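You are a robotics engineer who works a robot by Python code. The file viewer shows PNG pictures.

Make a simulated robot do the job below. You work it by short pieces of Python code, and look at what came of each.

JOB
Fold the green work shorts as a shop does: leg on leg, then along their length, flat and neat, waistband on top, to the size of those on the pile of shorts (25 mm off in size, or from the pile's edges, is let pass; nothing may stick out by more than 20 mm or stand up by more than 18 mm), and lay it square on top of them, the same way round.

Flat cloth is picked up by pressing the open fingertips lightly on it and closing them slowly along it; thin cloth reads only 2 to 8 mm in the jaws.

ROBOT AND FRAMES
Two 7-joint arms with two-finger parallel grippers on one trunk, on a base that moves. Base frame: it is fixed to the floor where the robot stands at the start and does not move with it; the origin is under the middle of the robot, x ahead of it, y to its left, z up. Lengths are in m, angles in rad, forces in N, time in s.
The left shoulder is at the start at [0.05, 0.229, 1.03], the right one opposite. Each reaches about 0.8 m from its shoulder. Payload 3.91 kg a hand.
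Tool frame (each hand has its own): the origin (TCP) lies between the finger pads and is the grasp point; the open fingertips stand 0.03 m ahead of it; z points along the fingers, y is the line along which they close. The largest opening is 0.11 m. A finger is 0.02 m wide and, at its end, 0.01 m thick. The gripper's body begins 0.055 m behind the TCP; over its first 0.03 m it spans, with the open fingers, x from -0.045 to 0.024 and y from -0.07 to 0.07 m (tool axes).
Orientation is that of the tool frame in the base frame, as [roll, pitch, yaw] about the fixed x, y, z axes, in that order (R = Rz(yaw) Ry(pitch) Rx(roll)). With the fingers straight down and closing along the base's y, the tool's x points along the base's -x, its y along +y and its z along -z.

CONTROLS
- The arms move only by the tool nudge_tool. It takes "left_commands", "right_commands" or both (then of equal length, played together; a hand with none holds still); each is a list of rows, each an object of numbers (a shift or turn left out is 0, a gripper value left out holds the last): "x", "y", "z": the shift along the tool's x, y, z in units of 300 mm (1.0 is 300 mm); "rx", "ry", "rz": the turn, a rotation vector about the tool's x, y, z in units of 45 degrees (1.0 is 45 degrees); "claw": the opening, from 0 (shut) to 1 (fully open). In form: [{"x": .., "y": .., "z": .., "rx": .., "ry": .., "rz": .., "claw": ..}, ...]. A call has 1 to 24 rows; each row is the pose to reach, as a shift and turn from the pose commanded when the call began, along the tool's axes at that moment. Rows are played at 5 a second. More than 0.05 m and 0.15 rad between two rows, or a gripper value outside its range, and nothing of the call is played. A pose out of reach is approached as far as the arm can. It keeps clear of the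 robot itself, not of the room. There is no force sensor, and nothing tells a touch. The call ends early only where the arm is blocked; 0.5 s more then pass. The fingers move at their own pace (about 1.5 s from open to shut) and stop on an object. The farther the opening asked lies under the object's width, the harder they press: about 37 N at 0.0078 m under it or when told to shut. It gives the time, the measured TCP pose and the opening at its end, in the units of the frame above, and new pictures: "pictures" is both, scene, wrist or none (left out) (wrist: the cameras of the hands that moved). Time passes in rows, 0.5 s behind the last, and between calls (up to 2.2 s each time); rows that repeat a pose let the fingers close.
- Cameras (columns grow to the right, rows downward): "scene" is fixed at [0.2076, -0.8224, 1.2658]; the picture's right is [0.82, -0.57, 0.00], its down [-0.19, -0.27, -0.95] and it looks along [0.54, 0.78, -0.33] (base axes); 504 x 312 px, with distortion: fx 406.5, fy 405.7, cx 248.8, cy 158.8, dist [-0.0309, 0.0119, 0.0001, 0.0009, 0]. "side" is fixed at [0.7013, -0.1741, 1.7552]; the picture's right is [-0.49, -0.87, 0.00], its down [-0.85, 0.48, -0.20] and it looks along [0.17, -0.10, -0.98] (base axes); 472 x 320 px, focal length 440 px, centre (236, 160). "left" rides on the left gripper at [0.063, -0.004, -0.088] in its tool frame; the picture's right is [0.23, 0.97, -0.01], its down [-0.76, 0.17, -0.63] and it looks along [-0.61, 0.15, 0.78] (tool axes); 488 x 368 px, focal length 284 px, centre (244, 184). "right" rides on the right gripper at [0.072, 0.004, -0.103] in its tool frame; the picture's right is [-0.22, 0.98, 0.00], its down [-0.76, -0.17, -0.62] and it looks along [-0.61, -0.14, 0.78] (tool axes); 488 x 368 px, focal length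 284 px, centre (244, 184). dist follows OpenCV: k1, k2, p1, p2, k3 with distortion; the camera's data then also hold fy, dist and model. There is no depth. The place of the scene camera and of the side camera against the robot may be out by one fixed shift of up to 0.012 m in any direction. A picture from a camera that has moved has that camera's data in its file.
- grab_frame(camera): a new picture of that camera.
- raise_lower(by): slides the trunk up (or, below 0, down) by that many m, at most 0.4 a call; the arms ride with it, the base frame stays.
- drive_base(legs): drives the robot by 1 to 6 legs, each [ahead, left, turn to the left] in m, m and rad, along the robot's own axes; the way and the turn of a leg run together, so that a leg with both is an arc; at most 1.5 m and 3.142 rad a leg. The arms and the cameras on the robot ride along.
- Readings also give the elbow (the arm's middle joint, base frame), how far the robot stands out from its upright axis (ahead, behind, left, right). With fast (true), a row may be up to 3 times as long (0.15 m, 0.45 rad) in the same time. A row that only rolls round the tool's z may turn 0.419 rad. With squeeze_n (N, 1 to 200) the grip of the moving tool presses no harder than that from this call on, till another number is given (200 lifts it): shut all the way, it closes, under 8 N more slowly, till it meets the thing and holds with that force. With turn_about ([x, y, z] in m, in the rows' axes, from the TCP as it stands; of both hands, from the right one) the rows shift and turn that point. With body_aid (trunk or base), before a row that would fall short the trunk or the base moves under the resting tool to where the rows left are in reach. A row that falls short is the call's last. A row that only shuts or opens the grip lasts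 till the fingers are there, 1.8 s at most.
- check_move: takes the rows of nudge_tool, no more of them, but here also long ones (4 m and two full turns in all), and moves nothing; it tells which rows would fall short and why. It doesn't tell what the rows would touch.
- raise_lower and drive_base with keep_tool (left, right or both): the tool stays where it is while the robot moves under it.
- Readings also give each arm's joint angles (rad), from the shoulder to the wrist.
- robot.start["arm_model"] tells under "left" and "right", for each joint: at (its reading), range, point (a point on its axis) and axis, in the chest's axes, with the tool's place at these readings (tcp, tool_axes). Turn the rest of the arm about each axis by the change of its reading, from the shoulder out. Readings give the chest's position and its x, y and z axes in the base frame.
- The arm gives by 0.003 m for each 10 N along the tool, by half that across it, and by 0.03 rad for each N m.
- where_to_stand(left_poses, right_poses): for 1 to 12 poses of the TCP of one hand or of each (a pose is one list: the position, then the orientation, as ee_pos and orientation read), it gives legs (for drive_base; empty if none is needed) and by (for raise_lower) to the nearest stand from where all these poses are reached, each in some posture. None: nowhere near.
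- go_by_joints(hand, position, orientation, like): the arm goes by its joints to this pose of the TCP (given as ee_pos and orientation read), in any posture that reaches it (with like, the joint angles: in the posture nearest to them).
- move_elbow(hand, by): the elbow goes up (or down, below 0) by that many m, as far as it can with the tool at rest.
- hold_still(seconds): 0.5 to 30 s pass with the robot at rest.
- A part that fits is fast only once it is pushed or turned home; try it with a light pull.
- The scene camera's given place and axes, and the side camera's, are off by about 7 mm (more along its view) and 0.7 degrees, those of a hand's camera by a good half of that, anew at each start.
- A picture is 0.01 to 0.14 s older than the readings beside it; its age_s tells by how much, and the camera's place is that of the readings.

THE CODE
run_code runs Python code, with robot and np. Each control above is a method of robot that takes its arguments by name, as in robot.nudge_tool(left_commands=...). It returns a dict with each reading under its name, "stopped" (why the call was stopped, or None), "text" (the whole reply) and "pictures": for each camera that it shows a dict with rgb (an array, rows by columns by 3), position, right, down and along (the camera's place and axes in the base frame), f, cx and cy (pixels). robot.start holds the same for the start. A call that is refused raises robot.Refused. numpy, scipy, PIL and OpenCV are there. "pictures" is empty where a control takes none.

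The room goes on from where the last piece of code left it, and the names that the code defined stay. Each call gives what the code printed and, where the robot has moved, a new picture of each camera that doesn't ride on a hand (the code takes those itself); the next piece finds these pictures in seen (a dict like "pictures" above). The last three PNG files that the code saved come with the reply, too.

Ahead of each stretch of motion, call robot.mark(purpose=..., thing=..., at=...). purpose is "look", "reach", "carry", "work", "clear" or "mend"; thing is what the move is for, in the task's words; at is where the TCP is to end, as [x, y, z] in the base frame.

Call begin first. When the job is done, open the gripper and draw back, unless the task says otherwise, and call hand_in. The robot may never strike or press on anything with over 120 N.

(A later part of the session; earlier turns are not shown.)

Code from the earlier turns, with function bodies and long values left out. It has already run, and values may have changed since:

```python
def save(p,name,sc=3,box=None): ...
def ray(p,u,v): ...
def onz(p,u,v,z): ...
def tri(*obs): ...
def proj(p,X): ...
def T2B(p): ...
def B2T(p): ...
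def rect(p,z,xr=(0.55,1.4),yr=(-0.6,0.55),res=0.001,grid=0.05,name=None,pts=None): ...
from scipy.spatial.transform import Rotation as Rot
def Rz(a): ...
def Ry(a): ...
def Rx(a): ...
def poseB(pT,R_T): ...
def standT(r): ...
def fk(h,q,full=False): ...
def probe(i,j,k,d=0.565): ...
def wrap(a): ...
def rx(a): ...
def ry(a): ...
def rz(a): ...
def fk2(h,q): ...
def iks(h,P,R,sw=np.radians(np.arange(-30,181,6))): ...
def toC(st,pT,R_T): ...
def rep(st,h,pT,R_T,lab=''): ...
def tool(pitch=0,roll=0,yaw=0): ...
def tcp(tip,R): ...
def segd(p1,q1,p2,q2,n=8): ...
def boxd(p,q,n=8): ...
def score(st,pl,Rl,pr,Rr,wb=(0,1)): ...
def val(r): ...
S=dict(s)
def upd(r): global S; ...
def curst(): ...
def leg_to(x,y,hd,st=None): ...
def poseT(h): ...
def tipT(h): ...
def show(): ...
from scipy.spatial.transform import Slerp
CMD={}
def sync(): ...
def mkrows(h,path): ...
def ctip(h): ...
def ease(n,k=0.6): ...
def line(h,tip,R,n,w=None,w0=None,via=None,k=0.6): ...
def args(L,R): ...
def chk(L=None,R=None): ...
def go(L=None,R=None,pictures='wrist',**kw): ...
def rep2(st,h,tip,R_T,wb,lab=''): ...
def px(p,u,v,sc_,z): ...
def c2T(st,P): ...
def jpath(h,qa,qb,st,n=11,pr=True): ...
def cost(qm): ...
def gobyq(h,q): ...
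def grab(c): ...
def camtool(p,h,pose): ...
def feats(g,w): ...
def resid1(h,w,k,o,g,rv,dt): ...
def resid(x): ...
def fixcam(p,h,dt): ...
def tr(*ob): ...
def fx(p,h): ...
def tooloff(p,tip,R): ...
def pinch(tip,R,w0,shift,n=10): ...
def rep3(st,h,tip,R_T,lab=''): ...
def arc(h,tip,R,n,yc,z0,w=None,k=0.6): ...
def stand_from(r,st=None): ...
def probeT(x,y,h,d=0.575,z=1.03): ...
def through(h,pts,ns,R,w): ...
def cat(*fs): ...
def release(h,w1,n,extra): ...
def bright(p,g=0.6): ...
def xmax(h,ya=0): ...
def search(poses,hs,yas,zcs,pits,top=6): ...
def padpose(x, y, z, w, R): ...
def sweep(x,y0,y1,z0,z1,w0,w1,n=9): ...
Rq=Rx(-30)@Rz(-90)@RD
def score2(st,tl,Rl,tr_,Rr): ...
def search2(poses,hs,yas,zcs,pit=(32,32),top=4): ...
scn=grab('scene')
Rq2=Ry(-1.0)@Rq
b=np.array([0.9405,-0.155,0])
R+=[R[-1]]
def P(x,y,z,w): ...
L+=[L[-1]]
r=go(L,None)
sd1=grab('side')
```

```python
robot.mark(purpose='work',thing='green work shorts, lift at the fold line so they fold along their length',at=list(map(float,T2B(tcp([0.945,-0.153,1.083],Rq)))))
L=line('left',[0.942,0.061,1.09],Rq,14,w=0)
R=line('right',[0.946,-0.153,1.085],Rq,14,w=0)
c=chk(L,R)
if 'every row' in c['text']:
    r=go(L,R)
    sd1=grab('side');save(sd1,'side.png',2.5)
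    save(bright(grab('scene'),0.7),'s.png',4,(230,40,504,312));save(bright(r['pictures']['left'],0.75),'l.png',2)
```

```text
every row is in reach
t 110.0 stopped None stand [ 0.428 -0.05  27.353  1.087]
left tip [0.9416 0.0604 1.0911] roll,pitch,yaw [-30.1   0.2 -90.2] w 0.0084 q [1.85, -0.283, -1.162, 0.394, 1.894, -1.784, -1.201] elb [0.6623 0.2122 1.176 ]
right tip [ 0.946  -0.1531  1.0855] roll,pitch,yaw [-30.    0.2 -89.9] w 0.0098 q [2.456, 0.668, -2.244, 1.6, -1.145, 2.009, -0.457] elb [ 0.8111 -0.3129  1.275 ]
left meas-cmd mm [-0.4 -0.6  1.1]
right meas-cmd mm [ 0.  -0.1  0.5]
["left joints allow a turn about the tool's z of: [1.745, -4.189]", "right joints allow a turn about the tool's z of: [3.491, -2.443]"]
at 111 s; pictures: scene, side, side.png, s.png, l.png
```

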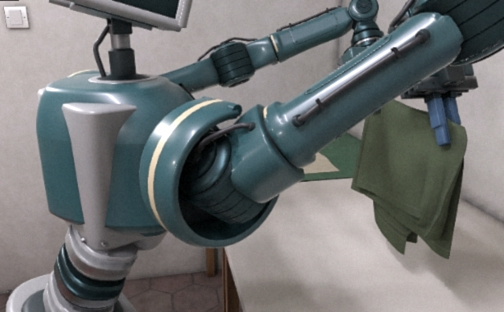

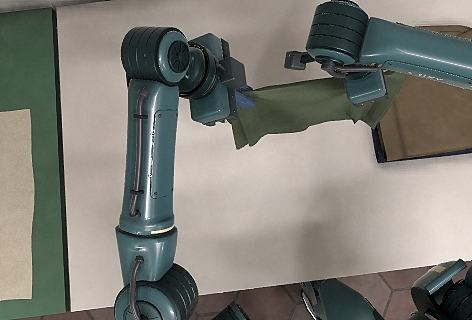

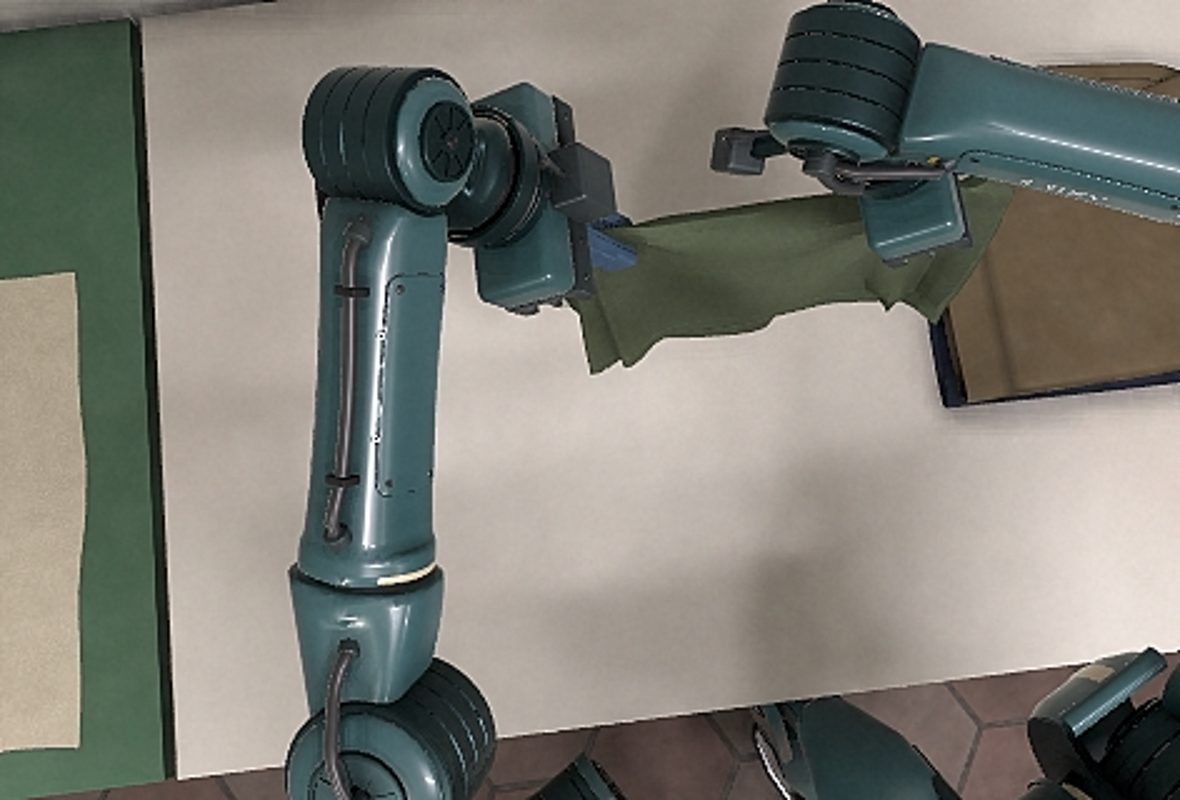

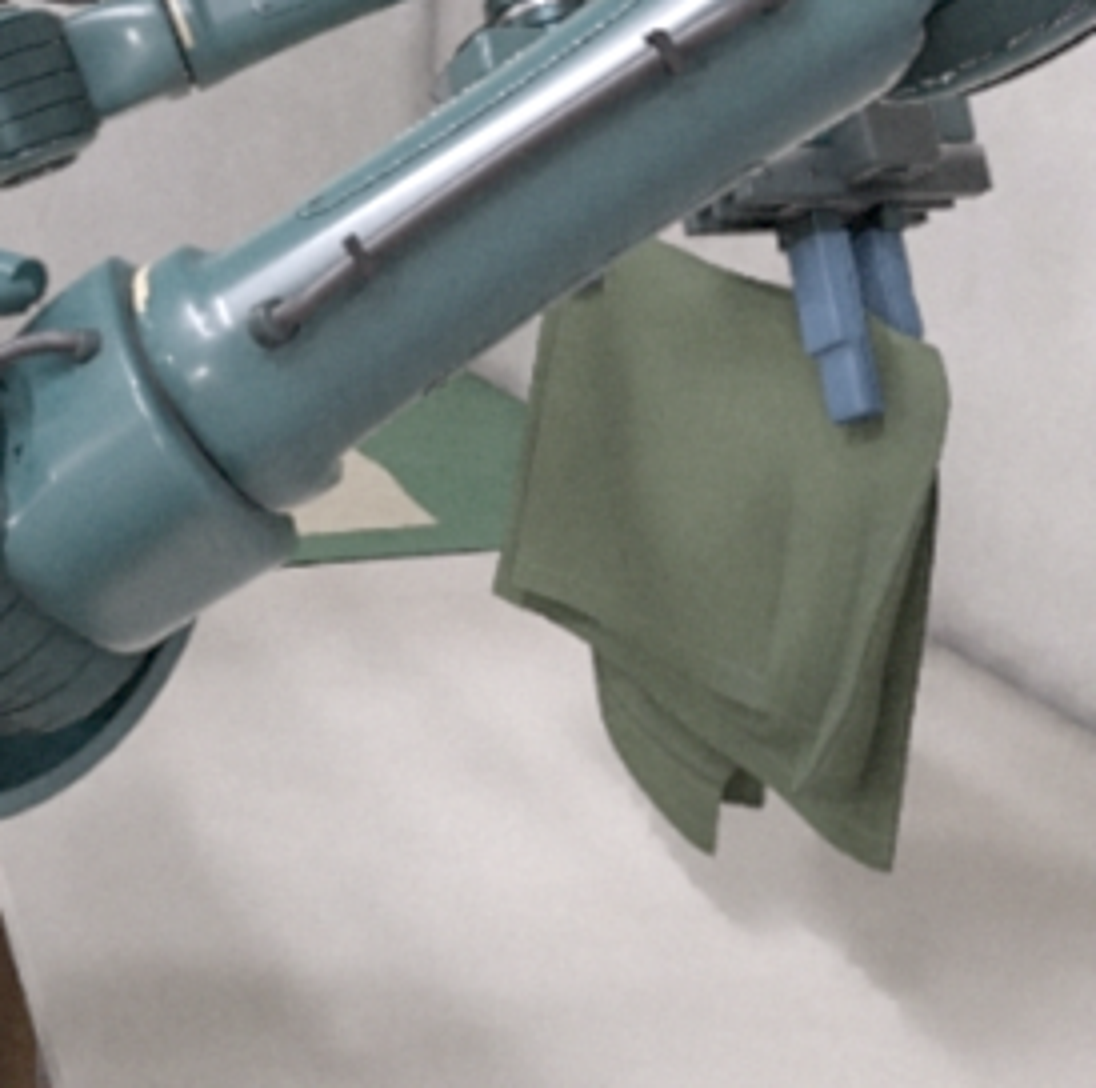

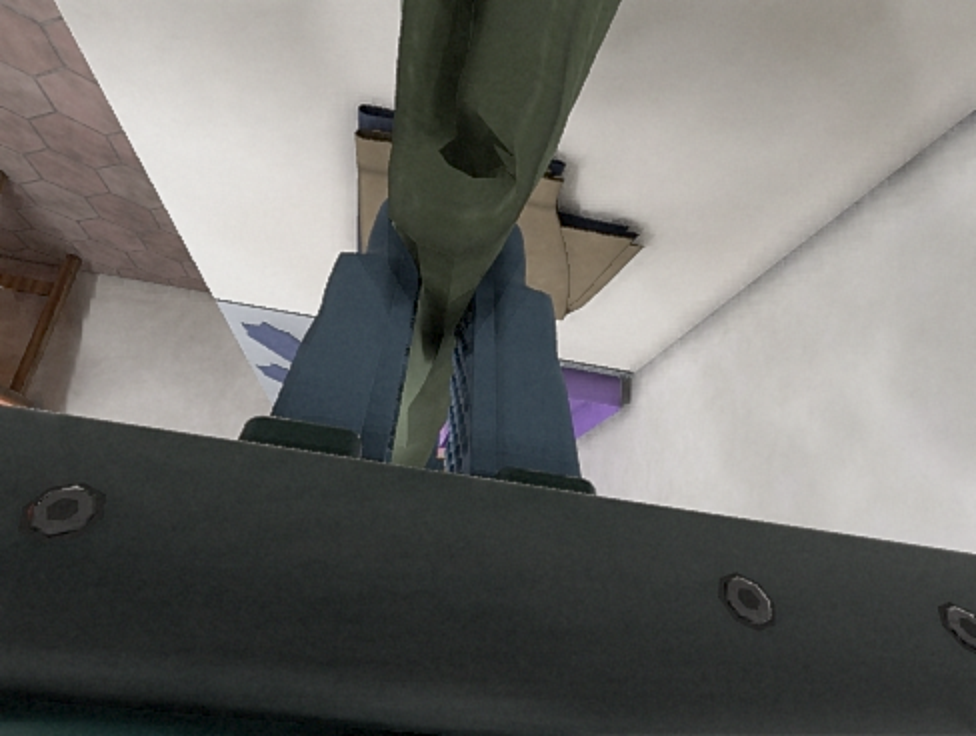

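```python
ST1=(0.40,-0.45,20.0)
def piece(mid,psi,roll,pl_,pr_,D):
    Q=Rz(psi);mid=np.array(mid,float);D=Q@np.array(D)
    return (mid-D/2,Q@tool(pl_,roll),0),(mid+D/2,Q@tool(pr_,roll),0)
st=curst()
midP0=np.array([1.007,-0.235,1.095])
dpsi=st[2]-ST1[2];m1=np.r_[st[0],st[1],0]+Rz(dpsi)@(midP0-np.r_[ST1[0],ST1[1],0]);print(m1,dpsi)
m0=(ctip('left')+ctip('right'))/2
def turnpath(n=22,via=(0.99,-0.02,1.095)):
    L=[];R=[]
    for t in ease(n,0.6):
        mid=(1-t)**2*m0+2*t*(1-t)*np.array(via)+t*t*m1
        u=np.clip((t-0.25)/0.75,0,1);u=u*u*(3-2*u)*0.5+u*0.5
        a,b=piece(mid,-90+(90+dpsi)*t,38*u,30+7*u,30+5*u,[0.214,0.004+0.002*u,-0.005+0.002*u]);L.append(a);R.append(b)
    return L,R
L,R=turnpath()
for i in (0,5,10,15,21): print(i,score2(st,L[i][0],L[i][1],R[i][0],R[i][1]))
c=chk(L,R)
for y,z in [(-0.235,1.095),(-0.3,1.0),(-0.39,0.92)]:
    print(score2((*ST1,st[3]),[0.9,y,z],tool(37,38),[1.1135,y+0.005,z],tool(35,38)))
for y,z in [(-0.39,0.92),(-0.484,0.835)]:
  for s2 in [(0.34,-0.575,20),(0.338,-0.6,24)]:
    print(s2,score2((*s2,st[3]),[0.9,y,z],tool(37,38),[1.1135,y+0.005,z],tool(35,38)))
```

```text
[1.0023 0.2405 1.095 ] 7.353057868337352
0 {'dl': np.float64(0.601), 'dr': np.float64(0.457), 'ml': np.float64(0.19), 'mr': np.float64(0.09), 'cl': np.float64(0.183), 'cb': 0.2}
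5 {'dl': np.float64(0.551), 'dr': np.float64(0.479), 'ml': np.float64(0.46), 'mr': np.float64(0.14), 'cl': np.float64(0.183), 'cb': 0.2}
10 {'dl': np.float64(0.463), 'dr': np.float64(0.488), 'ml': np.float64(0.69), 'mr': np.float64(0.43), 'cl': np.float64(0.18), 'cb': 0.2}
15 {'dl': np.float64(0.42), 'dr': np.float64(0.508), 'ml': np.float64(0.65), 'mr': np.float64(0.71), 'cl': np.float64(0.176), 'cb': 0.2}
21 {'dl': np.float64(0.444), 'dr': np.float64(0.574), 'ml': np.float64(0.52), 'mr': np.float64(0.59), 'cl': np.float64(0.165), 'cb': 0.2}
every row is in reach
{'dl': np.float64(0.443), 'dr': np.float64(0.575), 'ml': np.float64(0.53), 'mr': np.float64(0.58), 'cl': np.float64(0.166), 'cb': 0.2}
{'dl': np.float64(0.445), 'dr': np.float64(0.524), 'ml': np.float64(0.38), 'mr': np.float64(0.86), 'cl': np.float64(0.174), 'cb': 0.2}
{'dl': np.float64(0.489), 'dr': np.float64(0.487), 'ml': np.float64(0.13), 'mr': np.float64(0.86), 'cl': np.float64(0.174), 'cb': 0.2}
(0.34, -0.575, 20) {'dl': np.float64(0.485), 'dr': np.float64(0.592), 'ml': np.float64(0.4), 'mr': np.float64(0.58), 'cl': np.float64(0.148), 'cb': 0.2}
(0.338, -0.6, 24) {'dl': np.float64(0.495), 'dr': np.float64(0.589), 'ml': np.float64(0.4), 'mr': np.float64(0.63), 'cl': np.float64(0.155), 'cb': 0.2}
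(0.34, -0.575, 20) {'dl': np.float64(0.535), 'dr': np.float64(0.564), 'ml': np.float64(0.14), 'mr': np.float64(0.86), 'cl': np.float64(0.154), 'cb': 0.2}
(0.338, -0.6, 24) {'dl': np.float64(0.538), 'dr': np.float64(0.559), 'ml': np.float64(0.12), 'mr': np.float64(0.91), 'cl': np.float64(0.158), 'cb': 0.2}
at 113 s; pictures: scene, side
```

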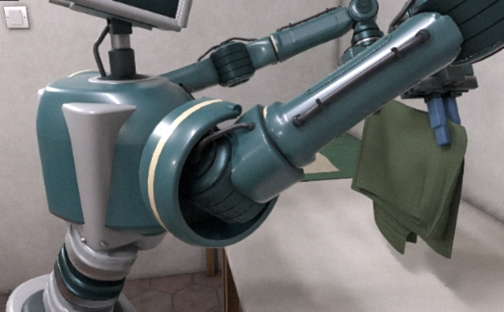

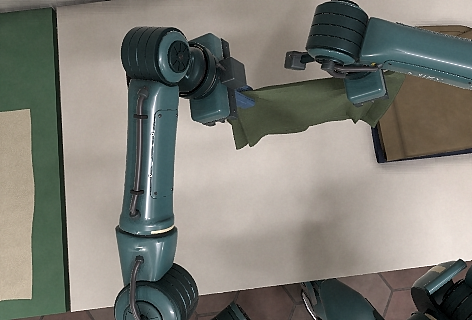

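```python
robot.mark(purpose='carry',thing='folded green work shorts, to the pile',at=list(map(float,T2B(tcp([1.1135,-0.48,0.835],tool(35,38))))))
r=go(L,R,pictures=None)
if r['stopped'] is None and min(S['left_width'],S['right_width'])>0.007:
    lg=leg_to(*ST1);print(lg)
    r=upd(robot.drive_base(legs=[lg]));show();sync()
sd1=grab('side');save(sd1,'side.png',3.5,(150,0,472,260))
save(bright(grab('left'),0.75),'l.png',2);save(bright(grab('right'),0.75),'r.png',2)
```

```text
t 118.7 stopped None stand [ 0.428 -0.05  27.353  1.087]
left tip [0.8963 0.2238 1.0971] roll,pitch,yaw [41.8 32.4  6.9] w 0.008 q [2.016, 0.19, -1.599, 1.648, 1.129, -1.756, 0.782] elb [0.5959 0.3382 1.2201]
right tip [1.1067 0.2569 1.0942] roll,pitch,yaw [41.4 30.1  6.7] w 0.0073 q [1.923, 0.178, -1.768, 0.84, -1.501, 0.878, -1.845] elb [ 0.8521 -0.1293  1.1898]
left meas-cmd mm [-0.2 -0.1  0.6]
right meas-cmd mm [-1.4 -0.3  0.7]
["left joints allow a turn about the tool's z of: [3.84, -2.269]", "right joints allow a turn about the tool's z of: [4.887, -1.047]"]
[-0.18606335321771225, -0.35515735305928975, -0.1283350698921625]
t 122.3 stopped None stand [ 0.394 -0.443 19.198  1.088]
left tip [ 0.8957 -0.2382  1.0977] roll,pitch,yaw [37.6 37.6 -0.6] w 0.008 q [2.016, 0.19, -1.597, 1.649, 1.129, -1.758, 0.784] elb [ 0.6157 -0.0809  1.2201]
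right tip [ 1.1089 -0.235   1.0949] roll,pitch,yaw [37.4 35.3 -0.8] w 0.0073 q [1.923, 0.18, -1.768, 0.843, -1.501, 0.878, -1.843] elb [ 0.8026 -0.5804  1.1912]
at 124 s; pictures: scene, side, side.png, l.png, r.png
```

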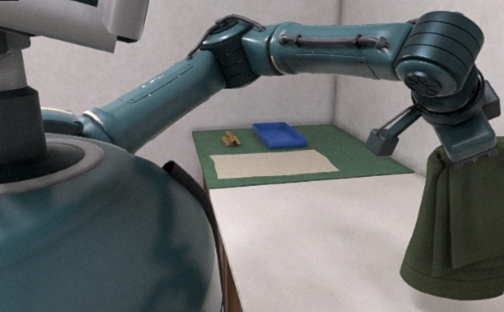

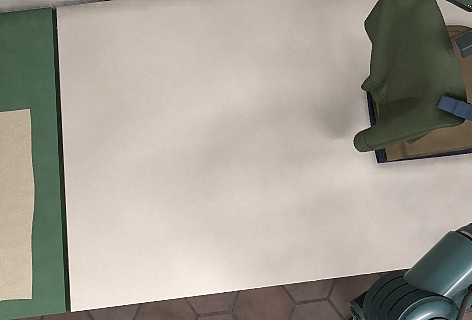

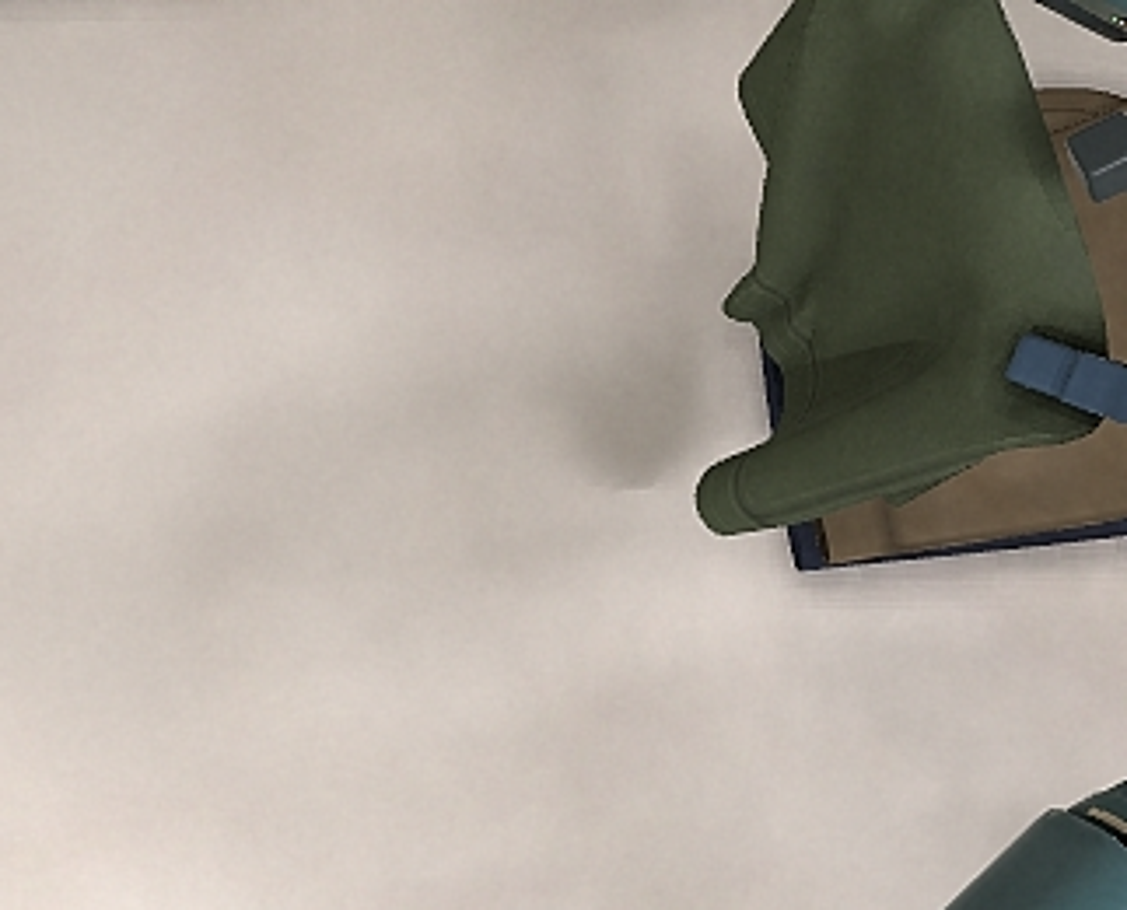

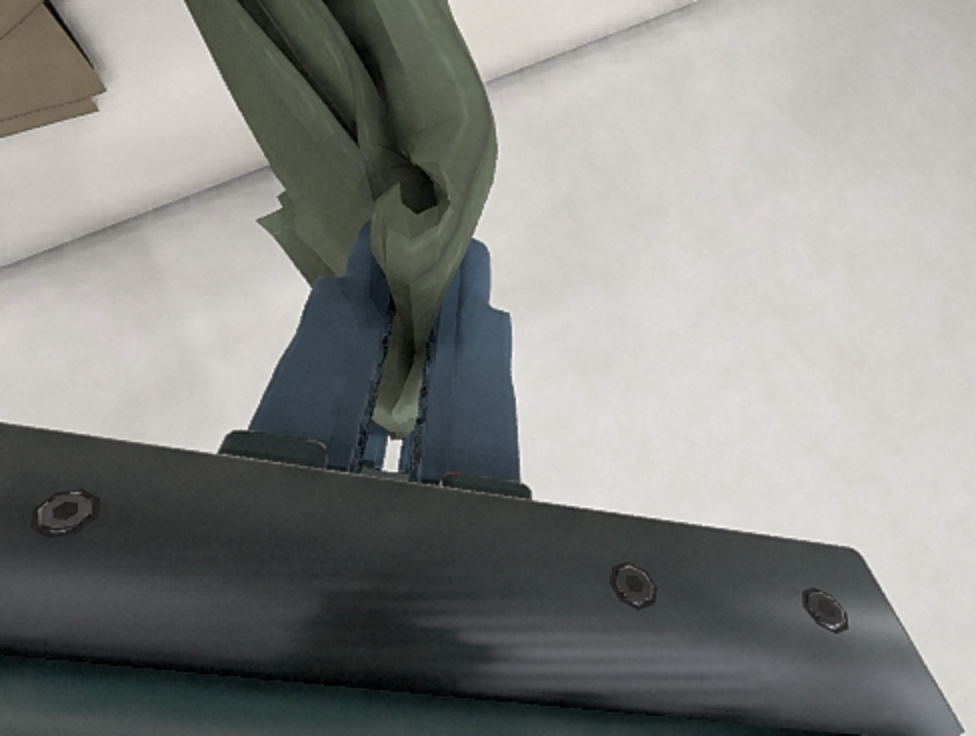

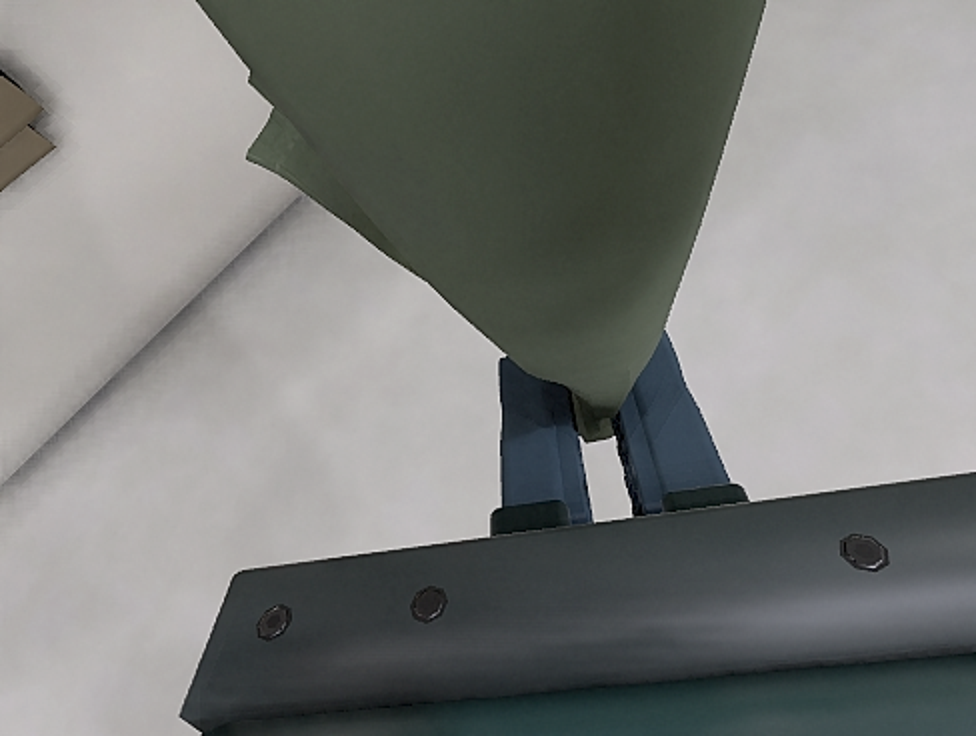

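```python
scn=grab('scene')
save(bright(scn,0.6),'s.png',6,(370,120,504,312))
for n,u,v in [('centre corner',349.5,142),('mid recess',374,116),('outer corner',357,87),('hip',361.5,25)]:
    print(n,[px(sd1,u,v,1,z) for z in (0.85,0.87,0.9)])
print(tr((sd1,353,151,1),(scn,401,277,1)),tr((sd1,350,140,1),(scn,401,277,1)))
for u,v in [(401,277),(425,293),(460,300),(500,297)]: print([px(scn,u,v,1,z) for z in (0.84,0.86,0.88)])
```

```text
centre corner [array([ 0.903 , -0.1579,  0.85  ]), array([ 0.8988, -0.1521,  0.87  ]), array([ 0.8926, -0.1433,  0.9   ])]
mid recess [array([ 0.9531, -0.2198,  0.85  ]), array([ 0.9478, -0.2126,  0.87  ]), array([ 0.9399, -0.2017,  0.9   ])]
outer corner [array([ 1.0221, -0.195 ,  0.85  ]), array([ 1.0153, -0.1884,  0.87  ]), array([ 1.0051, -0.1784,  0.9   ])]
hip [array([ 1.165 , -0.2305,  0.85  ]), array([ 1.1551, -0.223 ,  0.87  ]), array([ 1.1402, -0.2118,  0.9   ])]
(array([ 0.8844, -0.1628,  0.8497]), [0.0017, 0.0017]) (array([ 0.9003, -0.1571,  0.8449]), [0.0085, 0.0085])
[array([ 0.8951, -0.1508,  0.84  ]), array([ 0.8769, -0.1757,  0.86  ]), array([ 0.8586, -0.2006,  0.88  ])]
[array([ 0.9092, -0.1994,  0.84  ]), array([ 0.8902, -0.222 ,  0.86  ]), array([ 0.8713, -0.2446,  0.88  ])]
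[array([ 0.9533, -0.2278,  0.84  ]), array([ 0.9323, -0.2491,  0.86  ]), array([ 0.9113, -0.2704,  0.88  ])]
[array([ 1.0223, -0.2361,  0.84  ]), array([ 0.998, -0.257,  0.86 ]), array([ 0.9738, -0.2779,  0.88  ])]
at 124 s; pictures: s.png
```

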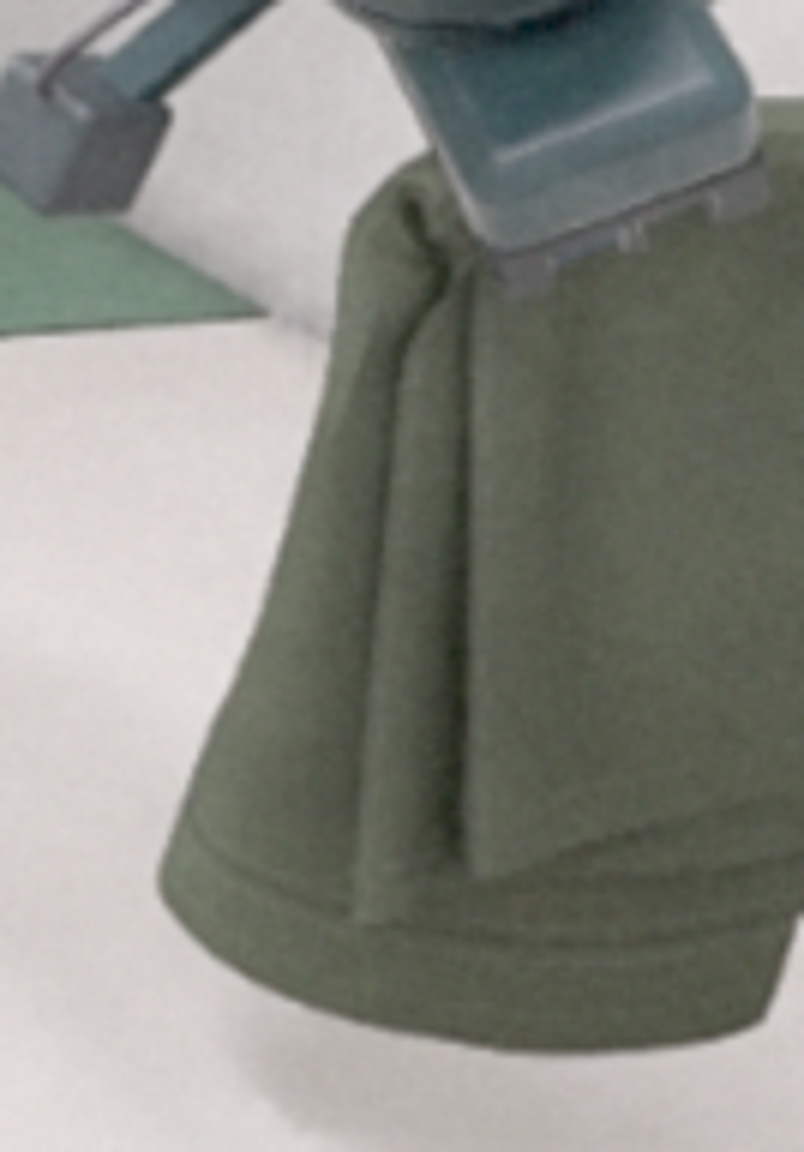

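```python
from scipy.interpolate import CubicSpline
RLf=tool(37,38);RRf=tool(35,38);DX=np.array([0.2135,0.004,-0.002])
def lay(pts,n,k=0.5):
    a=ctip('left');pts=np.array([a]+[[0.900,y,z] for y,z in pts]);s_=np.r_[0,np.cumsum(np.linalg.norm(np.diff(pts,axis=0),axis=1))];cs=CubicSpline(s_/s_[-1],pts,bc_type='natural')
    d0=ctip('right')-a;L=[];R=[]
    sl=Slerp([0,1],Rot.from_matrix([CMD['left'][1],RLf]));sr=Slerp([0,1],Rot.from_matrix([CMD['right'][1],RRf]))
    for t in ease(n,k):
        t=min(t,1);p=cs(t);u=min(1,3*t);L.append((p,sl(u).as_matrix(),0));R.append((p+d0+(DX-d0)*u,sr(u).as_matrix(),0))
    return L,R
L,R=lay([(-0.212,1.068),(-0.213,1.035),(-0.25,1.003),(-0.292,0.98),(-0.325,0.957)],14)
print(np.array([l[0] for l in L]))
c=chk(L,R)
if 'every row' in c['text']:
    r=go(L,R)
    sd1=grab('side');rect(sd1,0.81,name='rect.png',xr=(0.75,1.25),yr=(-0.55,-0.05),res=0.0005)
    save(bright(r['pictures']['left'],0.75),'l.png',2);save(bright(grab('scene'),0.6),'s.png',6,(370,150,504,312))
```

```text
[[ 0.8969 -0.2309  1.0917]
 [ 0.8984 -0.2222  1.0835]
 [ 0.8997 -0.214   1.0724]
 [ 0.9003 -0.2096  1.0572]
 [ 0.9001 -0.2113  1.0395]
 [ 0.8999 -0.2203  1.0239]
 [ 0.8999 -0.2348  1.0118]
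 [ 0.9    -0.2517  1.0021]
 [ 0.9    -0.268   0.9935]
 [ 0.9    -0.283   0.9853]
 [ 0.9    -0.2965  0.9772]
 [ 0.9    -0.3081  0.9693]
 [ 0.9    -0.3177  0.9624]
 [ 0.9    -0.325   0.957 ]]
every row is in reach
t 127.7 stopped None stand [ 0.394 -0.442 19.21   1.088]
left tip [ 0.9006 -0.324   0.9566] roll,pitch,yaw [38.  36.8  0.2] w 0.008 q [1.782, -0.091, -1.751, 1.566, 0.972, -1.745, 1.065] elb [ 0.6654 -0.1544  1.1489]
right tip [ 1.1136 -0.3201  0.9543] roll,pitch,yaw [38. 35. -0.] w 0.0073 q [1.782, 0.506, -1.909, 1.262, -1.751, 0.607, -1.634] elb [ 0.8198 -0.6773  1.1401]
left meas-cmd mm [ 0.6  1.  -0.4]
right meas-cmd mm [ 0.1  0.9 -0.7]
["left joints allow a turn about the tool's z of: [4.189, -2.269]", "right joints allow a turn about the tool's z of: [4.887, -1.396]"]
at 128 s; pictures: scene, side, rect.png, l.png, s.png
```

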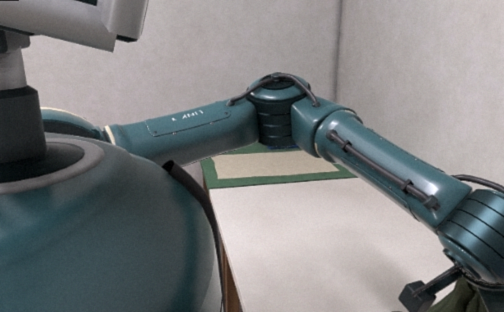

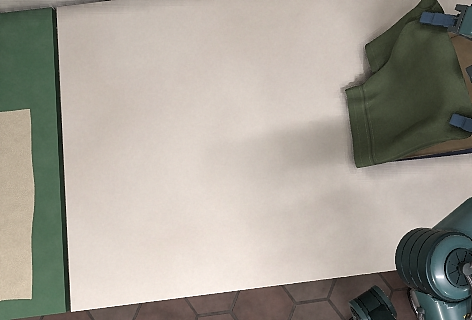

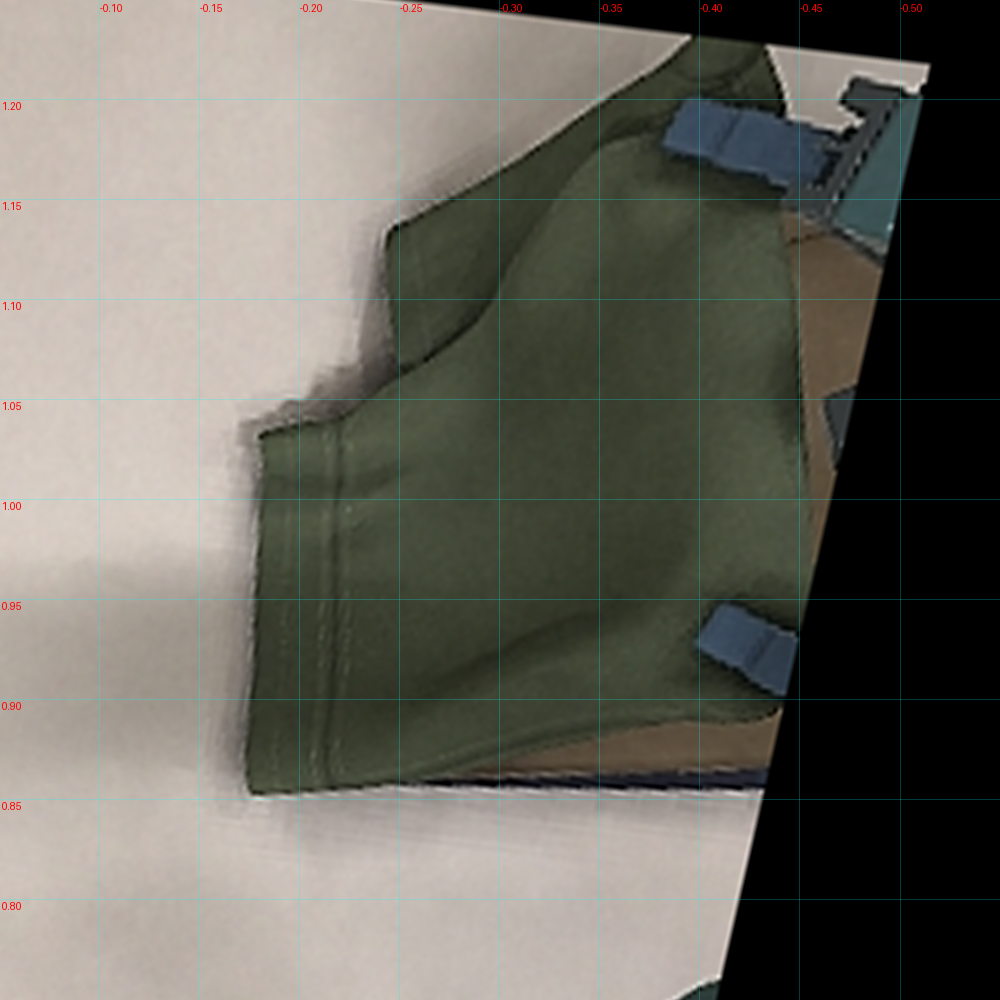

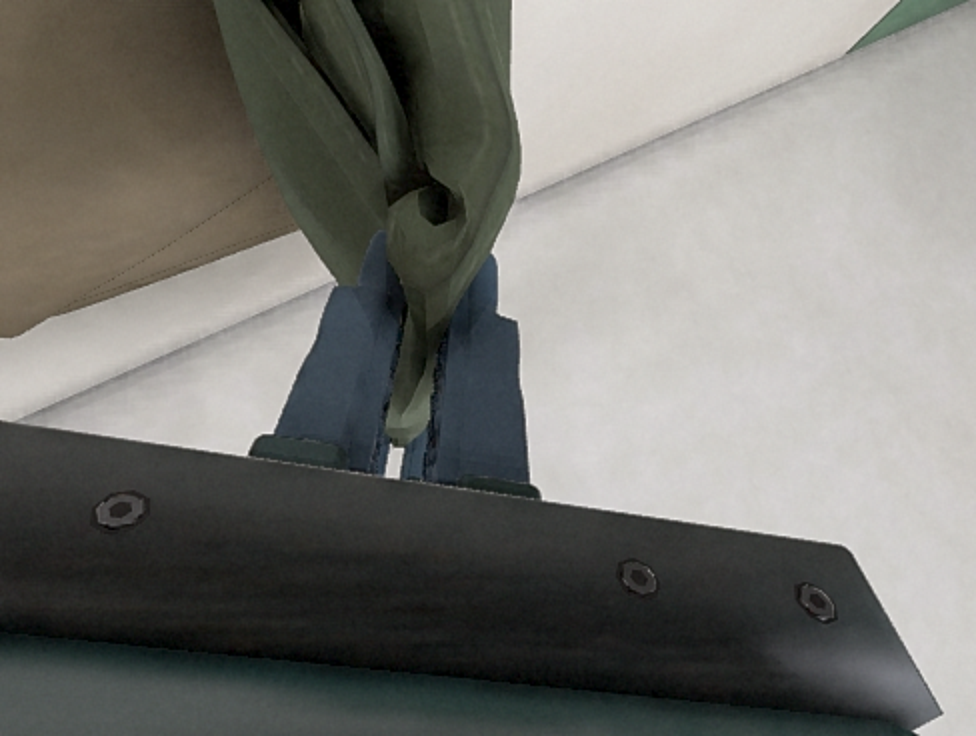

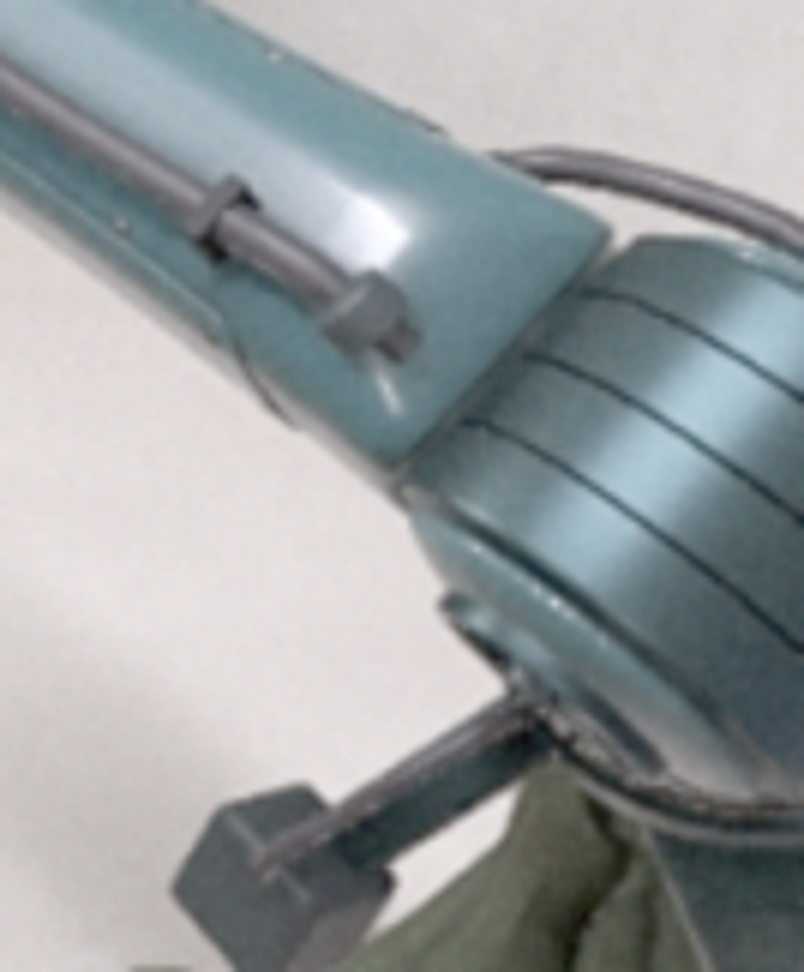

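```python
L,R=lay([(-0.355,0.934),(-0.385,0.91)],5)
c=chk(L,R)
if 'every row' in c['text']:
    r=go(L,R,pictures=None)
    st=curst()
    for s2 in [(0.338,-0.575,21),(0.336,-0.59,23),(0.335,-0.6,25)]:
        print(s2,[score2((*s2,st[3]),[0.9,y,z],RLf,[1.1135,y+0.004,z],RRf) for y,z in [(-0.385,0.91),(-0.484,0.835)]])
    sd1=grab('side');rect(sd1,0.81,name='rect.png',xr=(0.75,1.25),yr=(-0.55,-0.05),res=0.0005)
    pts=np.array(st[:2])+np.linspace(0,1,11)[:,None]*(np.array([0.335,-0.59])-np.array(st[:2]))
    print(np.linalg.norm(pts-[0.66,-0.652],axis=1))
```

```text
every row is in reach
t 129.1 stopped None stand [ 0.394 -0.442 19.21   1.087]
left tip [ 0.9002 -0.3842  0.9095] roll,pitch,yaw [38.1 36.8  0.3] w 0.008 q [1.679, -0.288, -1.798, 1.391, 0.925, -1.744, 1.117] elb [ 0.6752 -0.2142  1.1149]
right tip [ 1.1136 -0.3801  0.9075] roll,pitch,yaw [38.  34.9 -0.1] w 0.0073 q [1.744, 0.663, -1.976, 1.379, -1.819, 0.499, -1.627] elb [ 0.8134 -0.7242  1.1238]
left meas-cmd mm [ 0.2  0.8 -0.5]
right meas-cmd mm [ 0.1  0.9 -0.5]
["left joints allow a turn about the tool's z of: [4.189, -2.269]", "right joints allow a turn about the tool's z of: [4.887, -1.396]"]
(0.338, -0.575, 21) [{'dl': np.float64(0.49), 'dr': np.float64(0.592), 'ml': np.float64(0.4), 'mr': np.float64(0.59), 'cl': np.float64(0.149), 'cb': 0.2}, {'dl': np.float64(0.54), 'dr': np.float64(0.562), 'ml': np.float64(0.11), 'mr': np.float64(0.89), 'cl': np.float64(0.151), 'cb': 0.2}]
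(0.336, -0.59, 23) [{'dl': np.float64(0.495), 'dr': np.float64(0.592), 'ml': np.float64(0.4), 'mr': np.float64(0.6), 'cl': np.float64(0.152), 'cb': 0.2}, {'dl': np.float64(0.541), 'dr': np.float64(0.561), 'ml': np.float64(0.11), 'mr': np.float64(0.91), 'cl': np.float64(0.155), 'cb': 0.2}]
(0.335, -0.6, 25) [{'dl': np.float64(0.501), 'dr': np.float64(0.59), 'ml': np.float64(0.38), 'mr': np.float64(0.64), 'cl': np.float64(0.155), 'cb': 0.2}, {'dl': np.float64(0.544), 'dr': np.float64(0.557), 'ml': np.float64(0.09), 'mr': np.float64(0.91), 'cl': np.float64(0.159), 'cb': 0.2}]
[0.3391 0.3348 0.3313 0.3286 0.3266 0.3253 0.3249 0.3252 0.3263 0.3282
 0.3309]
at 129 s; pictures: scene, side, rect.png
```

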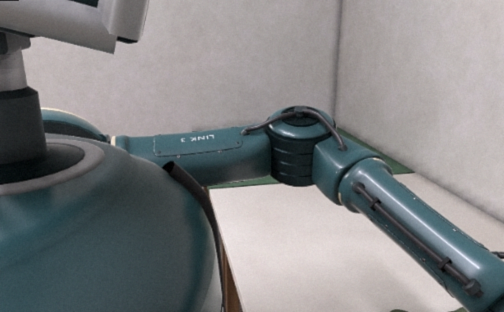

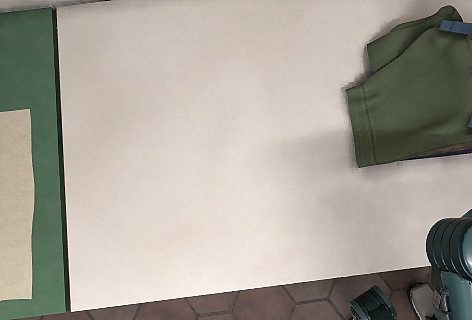

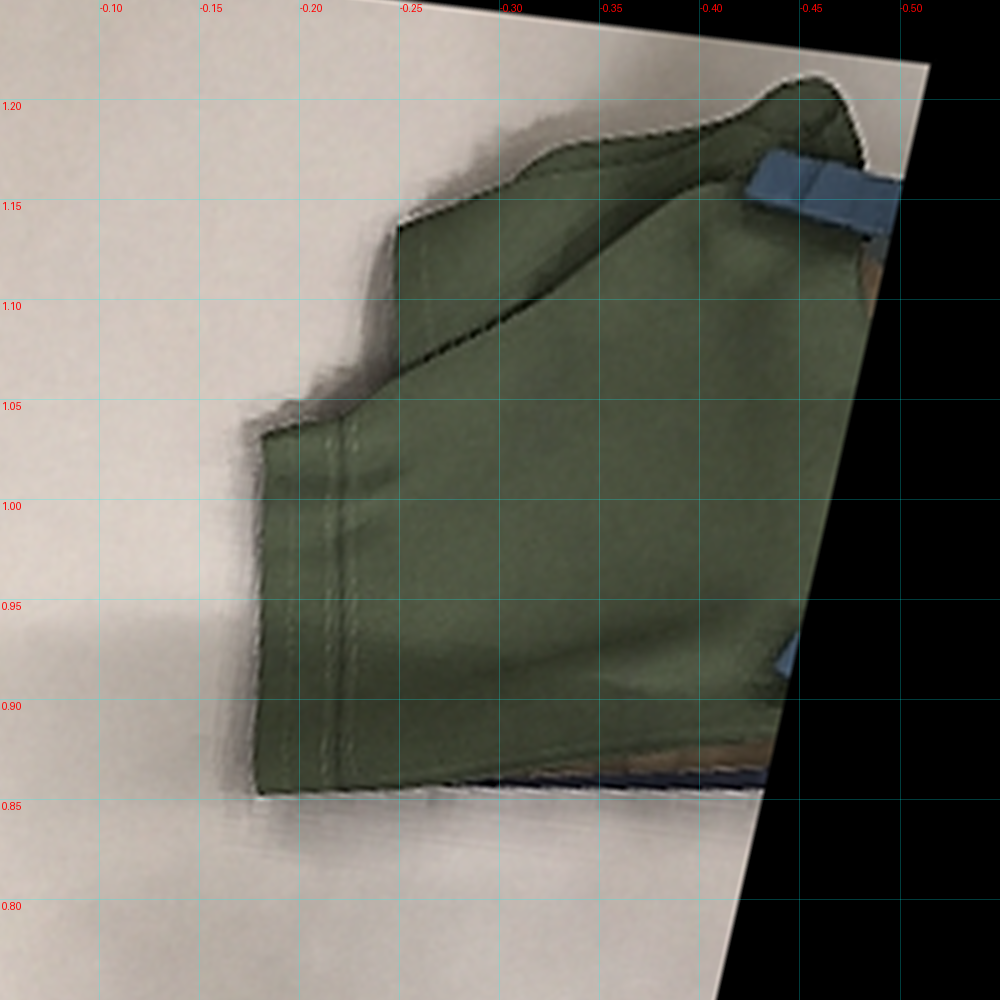

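```python
lg=leg_to(0.336,-0.58,22);print(lg)
r=upd(robot.drive_base(legs=[lg],keep_tool='both'));show();sync()
sd1=grab('side');rect(sd1,0.81,name='rect.png',xr=(0.75,1.25),yr=(-0.55,-0.05),res=0.0005)
save(bright(grab('left'),0.75),'l.png',2);save(bright(grab('right'),0.75),'r.png',2)
```

```text
[-0.10290577156519795, -0.1089688161409068, 0.04870141468926091]
t 132.7 stopped None stand [ 0.338 -0.583 22.002  1.087]
left tip [ 0.9026 -0.3863  0.9096] roll,pitch,yaw [38.1 37.1 -0. ] w 0.008 q [1.691, -0.026, -1.848, 1.389, 0.857, -1.494, 0.916] elb [ 0.594  -0.2619  1.1192]
right tip [ 1.1156 -0.3831  0.9077] roll,pitch,yaw [38.2 34.7  0.4] w 0.0073 q [1.576, 0.188, -1.798, 0.628, -1.499, 0.581, -2.053] elb [ 0.7705 -0.6964  1.0842]
at 133 s; pictures: scene, side, rect.png, l.png, r.png
```

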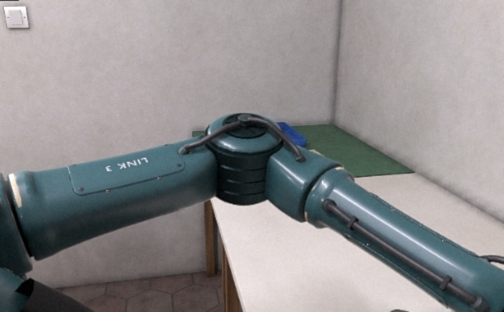

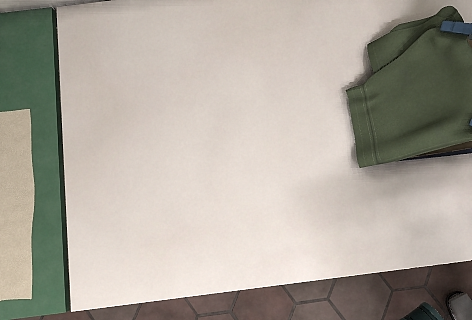

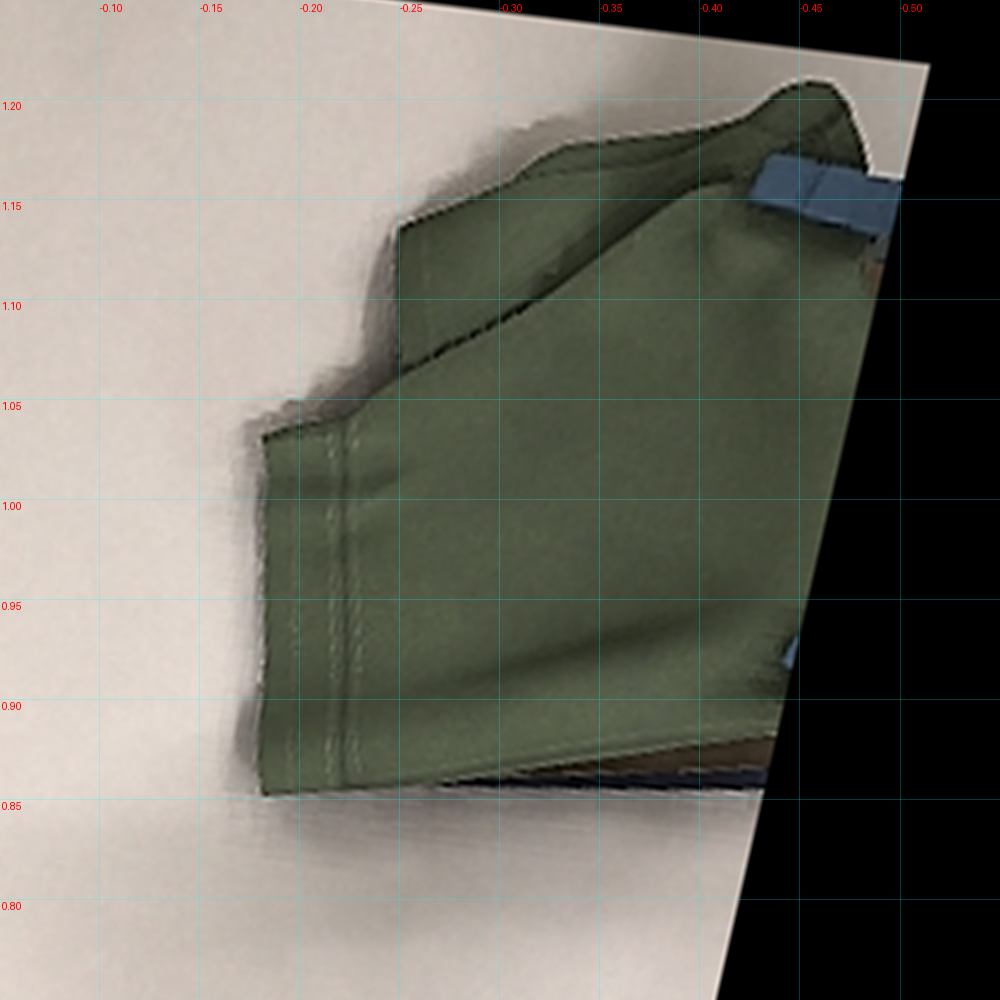

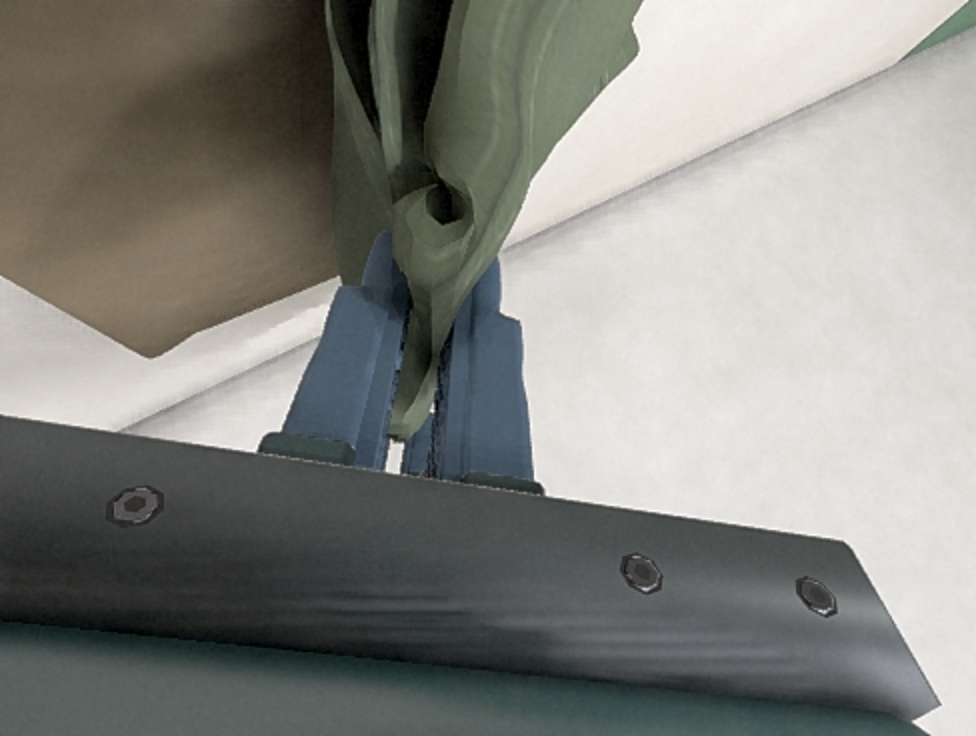

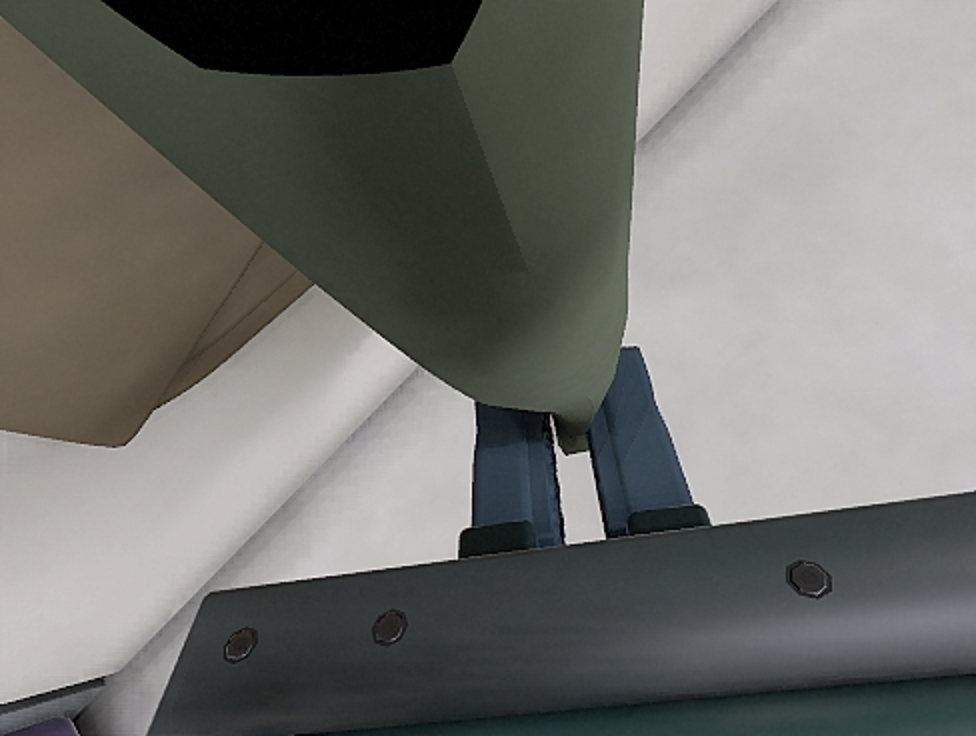

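```python
def lay(pts,n,k=0.5,x=0.901):
    a=ctip('left');pts=np.array([a]+[[x,y,z] for y,z in pts]);s_=np.r_[0,np.cumsum(np.linalg.norm(np.diff(pts,axis=0),axis=1))];cs=CubicSpline(s_/s_[-1],pts,bc_type='natural')
    d0=ctip('right')-a;L=[];R=[]
    sl=Slerp([0,1],Rot.from_matrix([CMD['left'][1],RLf]));sr=Slerp([0,1],Rot.from_matrix([CMD['right'][1],RRf]))
    for t in ease(n,k):
        t=min(t,1);p=cs(t);u=min(1,3*t);L.append((p,sl(u).as_matrix(),0));R.append((p+d0+(DX-d0)*u,sr(u).as_matrix(),0))
    return L,R
DX=np.array([0.2135,0.004,0.002])
L,R=lay([(-0.43,0.872),(-0.468,0.848)],8)
c=chk(L,R)
if 'every row' in c['text']:
    r=go(L,R)
    sd1=grab('side');rect(sd1,0.82,name='rect.png',xr=(0.75,1.25),yr=(-0.55,-0.05),res=0.0005)
    save(bright(r['pictures']['left'],0.75),'l.png',2);save(bright(r['pictures']['right'],0.75),'r.png',2)
```

```text
every row is in reach
t 134.8 stopped None stand [ 0.338 -0.582 22.007  1.087]
left tip [ 0.9009 -0.4677  0.8477] roll,pitch,yaw [38.2 37.1  0.1] w 0.008 q [1.538, -0.276, -1.888, 1.169, 0.785, -1.511, 0.988] elb [ 0.608  -0.3375  1.071 ]
right tip [ 1.1137 -0.4637  0.8497] roll,pitch,yaw [37.8 35.  -0.3] w 0.0073 q [1.536, 0.449, -1.88, 0.927, -1.623, 0.44, -1.916] elb [ 0.7799 -0.7769  1.0712]
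left meas-cmd mm [-0.1  0.3 -0.3]
right meas-cmd mm [-0.8  0.3 -0.3]
["left joints allow a turn about the tool's z of: [4.014, -2.618]", "right joints allow a turn about the tool's z of: [4.887, -1.047]"]
at 135 s; pictures: scene, side, rect.png, l.png, r.png
```

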